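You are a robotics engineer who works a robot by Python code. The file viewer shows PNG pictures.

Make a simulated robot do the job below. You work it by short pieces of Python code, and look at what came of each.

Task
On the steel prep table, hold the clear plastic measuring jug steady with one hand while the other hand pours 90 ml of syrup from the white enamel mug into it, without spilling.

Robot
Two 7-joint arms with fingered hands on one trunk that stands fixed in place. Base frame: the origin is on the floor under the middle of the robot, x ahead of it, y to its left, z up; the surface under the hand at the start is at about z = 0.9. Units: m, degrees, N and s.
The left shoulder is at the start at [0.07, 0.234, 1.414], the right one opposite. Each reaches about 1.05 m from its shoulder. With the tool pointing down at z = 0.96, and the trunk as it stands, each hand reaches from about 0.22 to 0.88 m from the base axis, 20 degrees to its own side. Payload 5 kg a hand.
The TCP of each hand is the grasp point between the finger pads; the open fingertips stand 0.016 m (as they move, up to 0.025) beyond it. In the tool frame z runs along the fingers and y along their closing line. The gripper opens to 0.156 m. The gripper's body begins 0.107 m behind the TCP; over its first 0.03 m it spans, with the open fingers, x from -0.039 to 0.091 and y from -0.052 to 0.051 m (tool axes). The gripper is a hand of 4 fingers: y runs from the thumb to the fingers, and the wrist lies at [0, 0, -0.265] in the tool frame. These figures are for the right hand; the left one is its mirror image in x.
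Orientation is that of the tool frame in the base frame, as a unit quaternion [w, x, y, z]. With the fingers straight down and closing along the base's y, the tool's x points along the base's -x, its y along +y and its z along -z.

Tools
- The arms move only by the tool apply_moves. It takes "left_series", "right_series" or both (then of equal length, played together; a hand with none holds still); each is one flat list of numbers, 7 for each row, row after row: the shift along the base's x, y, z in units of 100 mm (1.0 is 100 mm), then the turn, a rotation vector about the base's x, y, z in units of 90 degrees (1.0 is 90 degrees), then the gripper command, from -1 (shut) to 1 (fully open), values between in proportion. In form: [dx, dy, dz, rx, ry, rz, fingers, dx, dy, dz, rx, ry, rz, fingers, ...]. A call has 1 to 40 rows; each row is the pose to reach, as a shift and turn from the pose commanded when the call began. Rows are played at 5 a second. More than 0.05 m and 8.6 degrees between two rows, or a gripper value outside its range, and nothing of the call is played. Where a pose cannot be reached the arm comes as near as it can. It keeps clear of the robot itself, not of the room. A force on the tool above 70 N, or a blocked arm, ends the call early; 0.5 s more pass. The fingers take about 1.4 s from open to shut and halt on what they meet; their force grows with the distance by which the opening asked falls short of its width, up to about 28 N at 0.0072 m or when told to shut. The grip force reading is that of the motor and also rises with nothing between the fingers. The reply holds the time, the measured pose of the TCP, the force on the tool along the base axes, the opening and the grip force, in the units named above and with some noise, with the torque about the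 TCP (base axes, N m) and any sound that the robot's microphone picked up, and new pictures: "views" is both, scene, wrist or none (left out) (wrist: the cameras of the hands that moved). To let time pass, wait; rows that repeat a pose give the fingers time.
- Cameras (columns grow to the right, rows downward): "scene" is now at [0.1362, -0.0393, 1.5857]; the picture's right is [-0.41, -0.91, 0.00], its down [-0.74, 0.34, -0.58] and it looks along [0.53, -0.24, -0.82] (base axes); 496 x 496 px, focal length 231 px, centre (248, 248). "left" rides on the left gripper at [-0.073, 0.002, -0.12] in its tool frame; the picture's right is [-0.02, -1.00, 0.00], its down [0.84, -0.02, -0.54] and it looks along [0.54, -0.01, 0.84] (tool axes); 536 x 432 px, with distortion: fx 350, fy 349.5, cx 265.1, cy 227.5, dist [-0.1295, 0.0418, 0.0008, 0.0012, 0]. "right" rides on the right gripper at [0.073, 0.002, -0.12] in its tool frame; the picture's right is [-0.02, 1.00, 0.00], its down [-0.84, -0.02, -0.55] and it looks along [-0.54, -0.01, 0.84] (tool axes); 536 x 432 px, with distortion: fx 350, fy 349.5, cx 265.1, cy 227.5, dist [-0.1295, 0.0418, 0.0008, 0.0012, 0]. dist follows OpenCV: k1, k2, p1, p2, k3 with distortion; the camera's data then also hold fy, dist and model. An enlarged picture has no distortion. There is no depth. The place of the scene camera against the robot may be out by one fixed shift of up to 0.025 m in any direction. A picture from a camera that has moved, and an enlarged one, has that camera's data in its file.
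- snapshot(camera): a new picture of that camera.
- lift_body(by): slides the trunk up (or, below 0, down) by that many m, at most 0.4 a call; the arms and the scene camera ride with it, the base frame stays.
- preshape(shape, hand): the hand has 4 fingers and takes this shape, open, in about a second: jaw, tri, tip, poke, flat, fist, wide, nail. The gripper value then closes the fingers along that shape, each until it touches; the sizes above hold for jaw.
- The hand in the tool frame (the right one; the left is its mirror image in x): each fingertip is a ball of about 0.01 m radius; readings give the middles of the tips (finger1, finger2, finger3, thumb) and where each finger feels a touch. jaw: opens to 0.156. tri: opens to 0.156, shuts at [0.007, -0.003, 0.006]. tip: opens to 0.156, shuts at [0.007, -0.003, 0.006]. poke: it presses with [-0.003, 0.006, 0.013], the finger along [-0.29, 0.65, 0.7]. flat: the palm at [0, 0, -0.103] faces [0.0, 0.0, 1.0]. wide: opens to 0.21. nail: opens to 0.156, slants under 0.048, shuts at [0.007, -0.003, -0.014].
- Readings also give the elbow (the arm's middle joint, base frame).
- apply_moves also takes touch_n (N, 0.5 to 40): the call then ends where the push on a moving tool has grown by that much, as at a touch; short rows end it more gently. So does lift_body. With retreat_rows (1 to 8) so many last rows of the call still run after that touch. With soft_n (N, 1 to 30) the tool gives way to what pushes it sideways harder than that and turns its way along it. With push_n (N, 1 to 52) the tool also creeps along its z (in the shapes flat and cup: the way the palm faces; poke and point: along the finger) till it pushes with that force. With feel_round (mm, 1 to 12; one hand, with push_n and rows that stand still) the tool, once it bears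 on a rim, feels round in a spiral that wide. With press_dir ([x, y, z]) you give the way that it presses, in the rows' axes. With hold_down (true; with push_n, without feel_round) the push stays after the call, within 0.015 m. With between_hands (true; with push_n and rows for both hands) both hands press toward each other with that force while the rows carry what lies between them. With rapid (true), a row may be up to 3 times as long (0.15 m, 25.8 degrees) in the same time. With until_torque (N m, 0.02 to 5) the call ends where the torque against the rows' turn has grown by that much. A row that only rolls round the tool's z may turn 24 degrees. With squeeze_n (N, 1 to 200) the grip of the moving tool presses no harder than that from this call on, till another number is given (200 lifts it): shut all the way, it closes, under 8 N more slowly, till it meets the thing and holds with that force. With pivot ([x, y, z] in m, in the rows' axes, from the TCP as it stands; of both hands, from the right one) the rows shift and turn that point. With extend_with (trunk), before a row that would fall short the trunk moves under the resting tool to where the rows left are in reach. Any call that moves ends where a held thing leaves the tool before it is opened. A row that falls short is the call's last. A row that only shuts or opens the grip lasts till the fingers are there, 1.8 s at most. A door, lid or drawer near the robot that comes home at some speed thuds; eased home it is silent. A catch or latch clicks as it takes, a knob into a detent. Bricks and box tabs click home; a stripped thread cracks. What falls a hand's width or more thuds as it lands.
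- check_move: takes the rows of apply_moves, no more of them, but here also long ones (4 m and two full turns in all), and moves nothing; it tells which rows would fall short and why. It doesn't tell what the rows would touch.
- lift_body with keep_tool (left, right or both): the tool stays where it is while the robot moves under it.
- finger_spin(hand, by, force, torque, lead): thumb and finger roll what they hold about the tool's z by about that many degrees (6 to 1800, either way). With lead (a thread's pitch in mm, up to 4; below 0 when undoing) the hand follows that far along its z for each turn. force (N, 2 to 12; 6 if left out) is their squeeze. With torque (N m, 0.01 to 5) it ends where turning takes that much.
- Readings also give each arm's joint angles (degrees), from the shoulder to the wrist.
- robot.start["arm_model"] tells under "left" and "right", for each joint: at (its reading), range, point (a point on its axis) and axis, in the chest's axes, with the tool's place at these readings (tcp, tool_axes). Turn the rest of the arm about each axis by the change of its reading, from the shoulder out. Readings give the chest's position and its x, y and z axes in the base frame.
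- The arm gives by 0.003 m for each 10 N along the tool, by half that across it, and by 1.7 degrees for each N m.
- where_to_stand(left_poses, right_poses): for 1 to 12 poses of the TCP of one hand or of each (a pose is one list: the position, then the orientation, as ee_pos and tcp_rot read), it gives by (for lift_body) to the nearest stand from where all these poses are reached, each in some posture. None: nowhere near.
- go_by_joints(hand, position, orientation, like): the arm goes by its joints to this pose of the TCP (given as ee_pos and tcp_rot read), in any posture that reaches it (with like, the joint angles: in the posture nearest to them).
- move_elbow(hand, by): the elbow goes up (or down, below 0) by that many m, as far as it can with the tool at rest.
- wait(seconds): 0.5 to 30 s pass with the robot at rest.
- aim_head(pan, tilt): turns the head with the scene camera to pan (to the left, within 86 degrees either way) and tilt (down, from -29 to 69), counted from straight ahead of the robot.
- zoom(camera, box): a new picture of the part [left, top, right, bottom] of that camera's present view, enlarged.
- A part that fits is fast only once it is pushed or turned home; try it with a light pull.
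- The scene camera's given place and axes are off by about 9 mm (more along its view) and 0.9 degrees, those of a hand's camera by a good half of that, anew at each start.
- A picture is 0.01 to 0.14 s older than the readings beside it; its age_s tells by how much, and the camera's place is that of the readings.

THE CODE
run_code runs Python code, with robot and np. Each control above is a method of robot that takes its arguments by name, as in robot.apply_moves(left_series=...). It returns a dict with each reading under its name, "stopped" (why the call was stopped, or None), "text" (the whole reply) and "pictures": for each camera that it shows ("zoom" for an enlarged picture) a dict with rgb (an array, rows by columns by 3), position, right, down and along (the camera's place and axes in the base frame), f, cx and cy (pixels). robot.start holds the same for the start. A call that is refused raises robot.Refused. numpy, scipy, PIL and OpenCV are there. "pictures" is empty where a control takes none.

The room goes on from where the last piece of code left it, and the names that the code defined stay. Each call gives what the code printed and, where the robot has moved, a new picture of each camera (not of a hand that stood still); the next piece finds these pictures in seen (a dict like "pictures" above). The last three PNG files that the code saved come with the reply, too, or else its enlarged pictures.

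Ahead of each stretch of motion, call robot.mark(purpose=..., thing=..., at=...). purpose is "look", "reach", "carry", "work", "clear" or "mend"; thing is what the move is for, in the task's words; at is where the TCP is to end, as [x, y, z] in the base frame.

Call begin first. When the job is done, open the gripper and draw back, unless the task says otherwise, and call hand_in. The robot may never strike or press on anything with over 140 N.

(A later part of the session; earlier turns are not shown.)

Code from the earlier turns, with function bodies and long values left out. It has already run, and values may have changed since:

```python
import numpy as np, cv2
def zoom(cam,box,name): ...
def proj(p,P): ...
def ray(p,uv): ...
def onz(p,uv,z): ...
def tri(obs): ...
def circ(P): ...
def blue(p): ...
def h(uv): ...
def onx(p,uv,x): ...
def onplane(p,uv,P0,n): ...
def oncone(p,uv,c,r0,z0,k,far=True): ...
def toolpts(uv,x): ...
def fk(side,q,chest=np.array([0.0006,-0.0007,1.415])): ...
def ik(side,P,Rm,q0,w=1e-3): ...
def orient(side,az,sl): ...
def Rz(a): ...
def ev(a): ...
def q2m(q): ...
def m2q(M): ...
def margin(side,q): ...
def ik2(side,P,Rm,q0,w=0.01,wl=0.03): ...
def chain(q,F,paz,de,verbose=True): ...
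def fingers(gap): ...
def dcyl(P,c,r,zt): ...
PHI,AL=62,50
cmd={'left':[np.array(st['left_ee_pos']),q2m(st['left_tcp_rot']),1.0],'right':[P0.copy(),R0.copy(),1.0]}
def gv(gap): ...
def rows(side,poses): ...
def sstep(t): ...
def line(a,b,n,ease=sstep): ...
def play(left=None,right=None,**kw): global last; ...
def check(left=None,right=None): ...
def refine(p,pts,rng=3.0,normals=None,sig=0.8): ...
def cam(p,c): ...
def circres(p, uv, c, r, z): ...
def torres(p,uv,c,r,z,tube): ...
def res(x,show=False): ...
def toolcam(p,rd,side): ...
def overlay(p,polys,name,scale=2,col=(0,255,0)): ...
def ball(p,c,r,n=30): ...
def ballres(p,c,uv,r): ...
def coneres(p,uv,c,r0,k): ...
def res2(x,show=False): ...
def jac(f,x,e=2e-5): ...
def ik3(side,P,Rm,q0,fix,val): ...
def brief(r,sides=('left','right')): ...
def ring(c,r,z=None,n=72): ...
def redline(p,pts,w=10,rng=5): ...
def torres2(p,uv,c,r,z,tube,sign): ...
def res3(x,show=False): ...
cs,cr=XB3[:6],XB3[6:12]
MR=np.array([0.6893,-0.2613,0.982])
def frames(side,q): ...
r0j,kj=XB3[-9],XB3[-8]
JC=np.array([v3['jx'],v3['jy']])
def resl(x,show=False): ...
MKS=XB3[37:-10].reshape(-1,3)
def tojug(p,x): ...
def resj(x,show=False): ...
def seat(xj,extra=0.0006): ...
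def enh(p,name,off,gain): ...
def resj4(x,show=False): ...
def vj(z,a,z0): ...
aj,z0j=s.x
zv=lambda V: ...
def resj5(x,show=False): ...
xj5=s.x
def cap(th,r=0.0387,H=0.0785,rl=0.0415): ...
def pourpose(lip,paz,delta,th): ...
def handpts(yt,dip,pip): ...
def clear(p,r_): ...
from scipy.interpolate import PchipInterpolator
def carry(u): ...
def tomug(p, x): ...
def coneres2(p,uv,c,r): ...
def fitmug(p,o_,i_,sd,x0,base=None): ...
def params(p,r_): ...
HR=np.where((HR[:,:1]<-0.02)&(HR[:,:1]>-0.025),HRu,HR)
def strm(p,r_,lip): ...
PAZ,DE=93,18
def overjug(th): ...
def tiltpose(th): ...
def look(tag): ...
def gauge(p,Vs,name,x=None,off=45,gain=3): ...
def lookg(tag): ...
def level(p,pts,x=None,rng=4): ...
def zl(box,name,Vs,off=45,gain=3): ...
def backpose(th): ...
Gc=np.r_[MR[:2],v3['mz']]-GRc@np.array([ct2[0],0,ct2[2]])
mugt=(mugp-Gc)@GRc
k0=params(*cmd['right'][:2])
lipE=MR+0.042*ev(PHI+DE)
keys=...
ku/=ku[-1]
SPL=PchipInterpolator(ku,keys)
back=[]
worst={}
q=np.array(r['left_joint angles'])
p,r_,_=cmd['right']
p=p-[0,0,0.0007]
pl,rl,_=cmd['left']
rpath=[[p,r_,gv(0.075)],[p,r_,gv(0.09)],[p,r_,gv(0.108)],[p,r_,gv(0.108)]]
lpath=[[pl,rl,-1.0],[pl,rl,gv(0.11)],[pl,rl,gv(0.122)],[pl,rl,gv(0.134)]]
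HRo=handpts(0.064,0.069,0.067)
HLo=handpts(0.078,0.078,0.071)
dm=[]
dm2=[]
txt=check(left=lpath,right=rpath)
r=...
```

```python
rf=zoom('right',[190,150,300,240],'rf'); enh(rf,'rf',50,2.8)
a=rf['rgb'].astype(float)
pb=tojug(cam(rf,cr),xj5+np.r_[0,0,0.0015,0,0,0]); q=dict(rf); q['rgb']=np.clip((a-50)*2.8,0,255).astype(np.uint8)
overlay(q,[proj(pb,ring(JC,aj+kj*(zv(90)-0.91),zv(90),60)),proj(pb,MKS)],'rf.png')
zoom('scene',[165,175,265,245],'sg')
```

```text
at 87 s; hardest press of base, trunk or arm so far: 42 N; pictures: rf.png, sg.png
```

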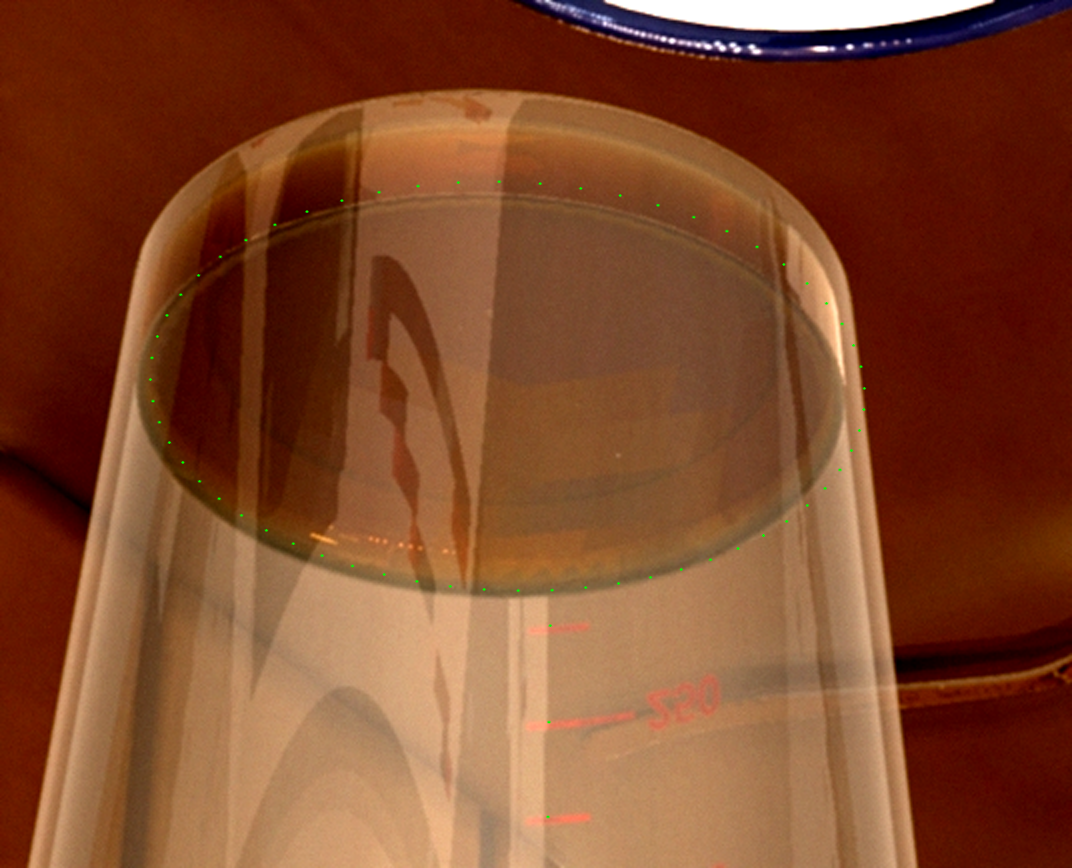

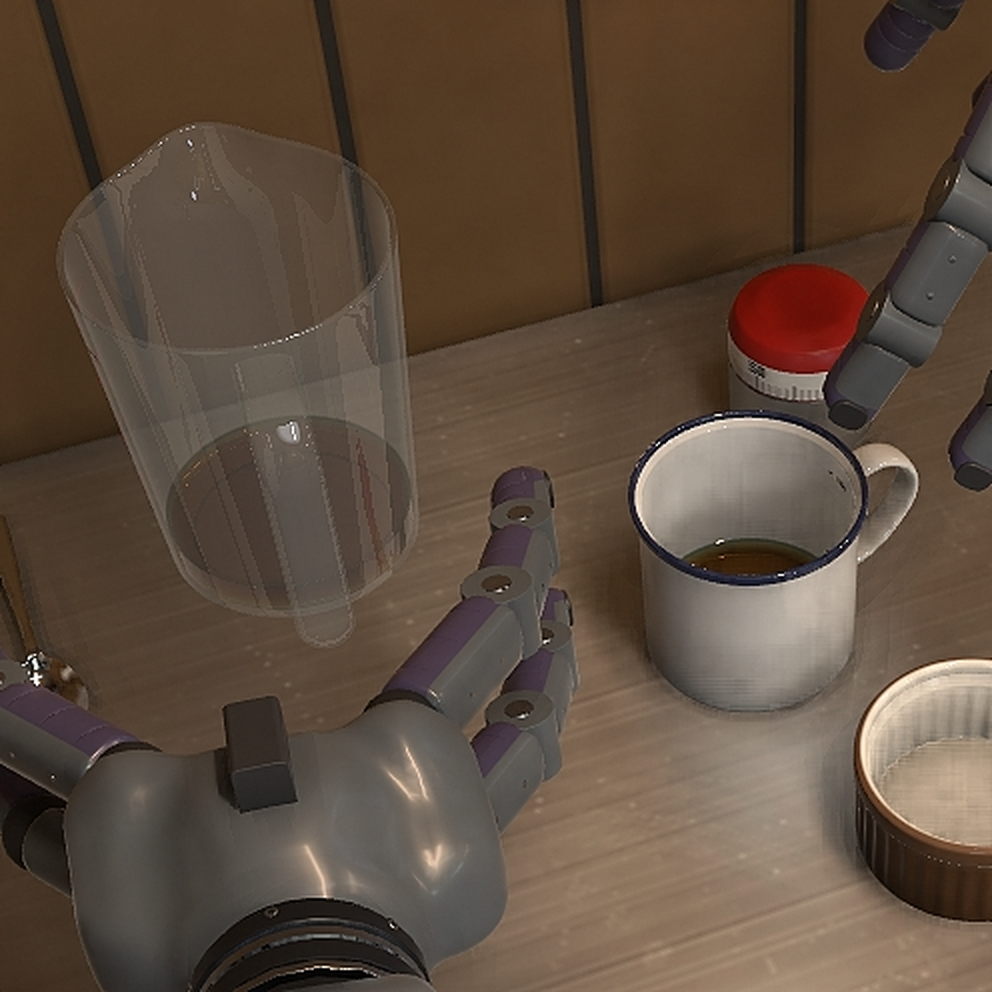

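Request:
hand_in()

```text
Handed in.
```

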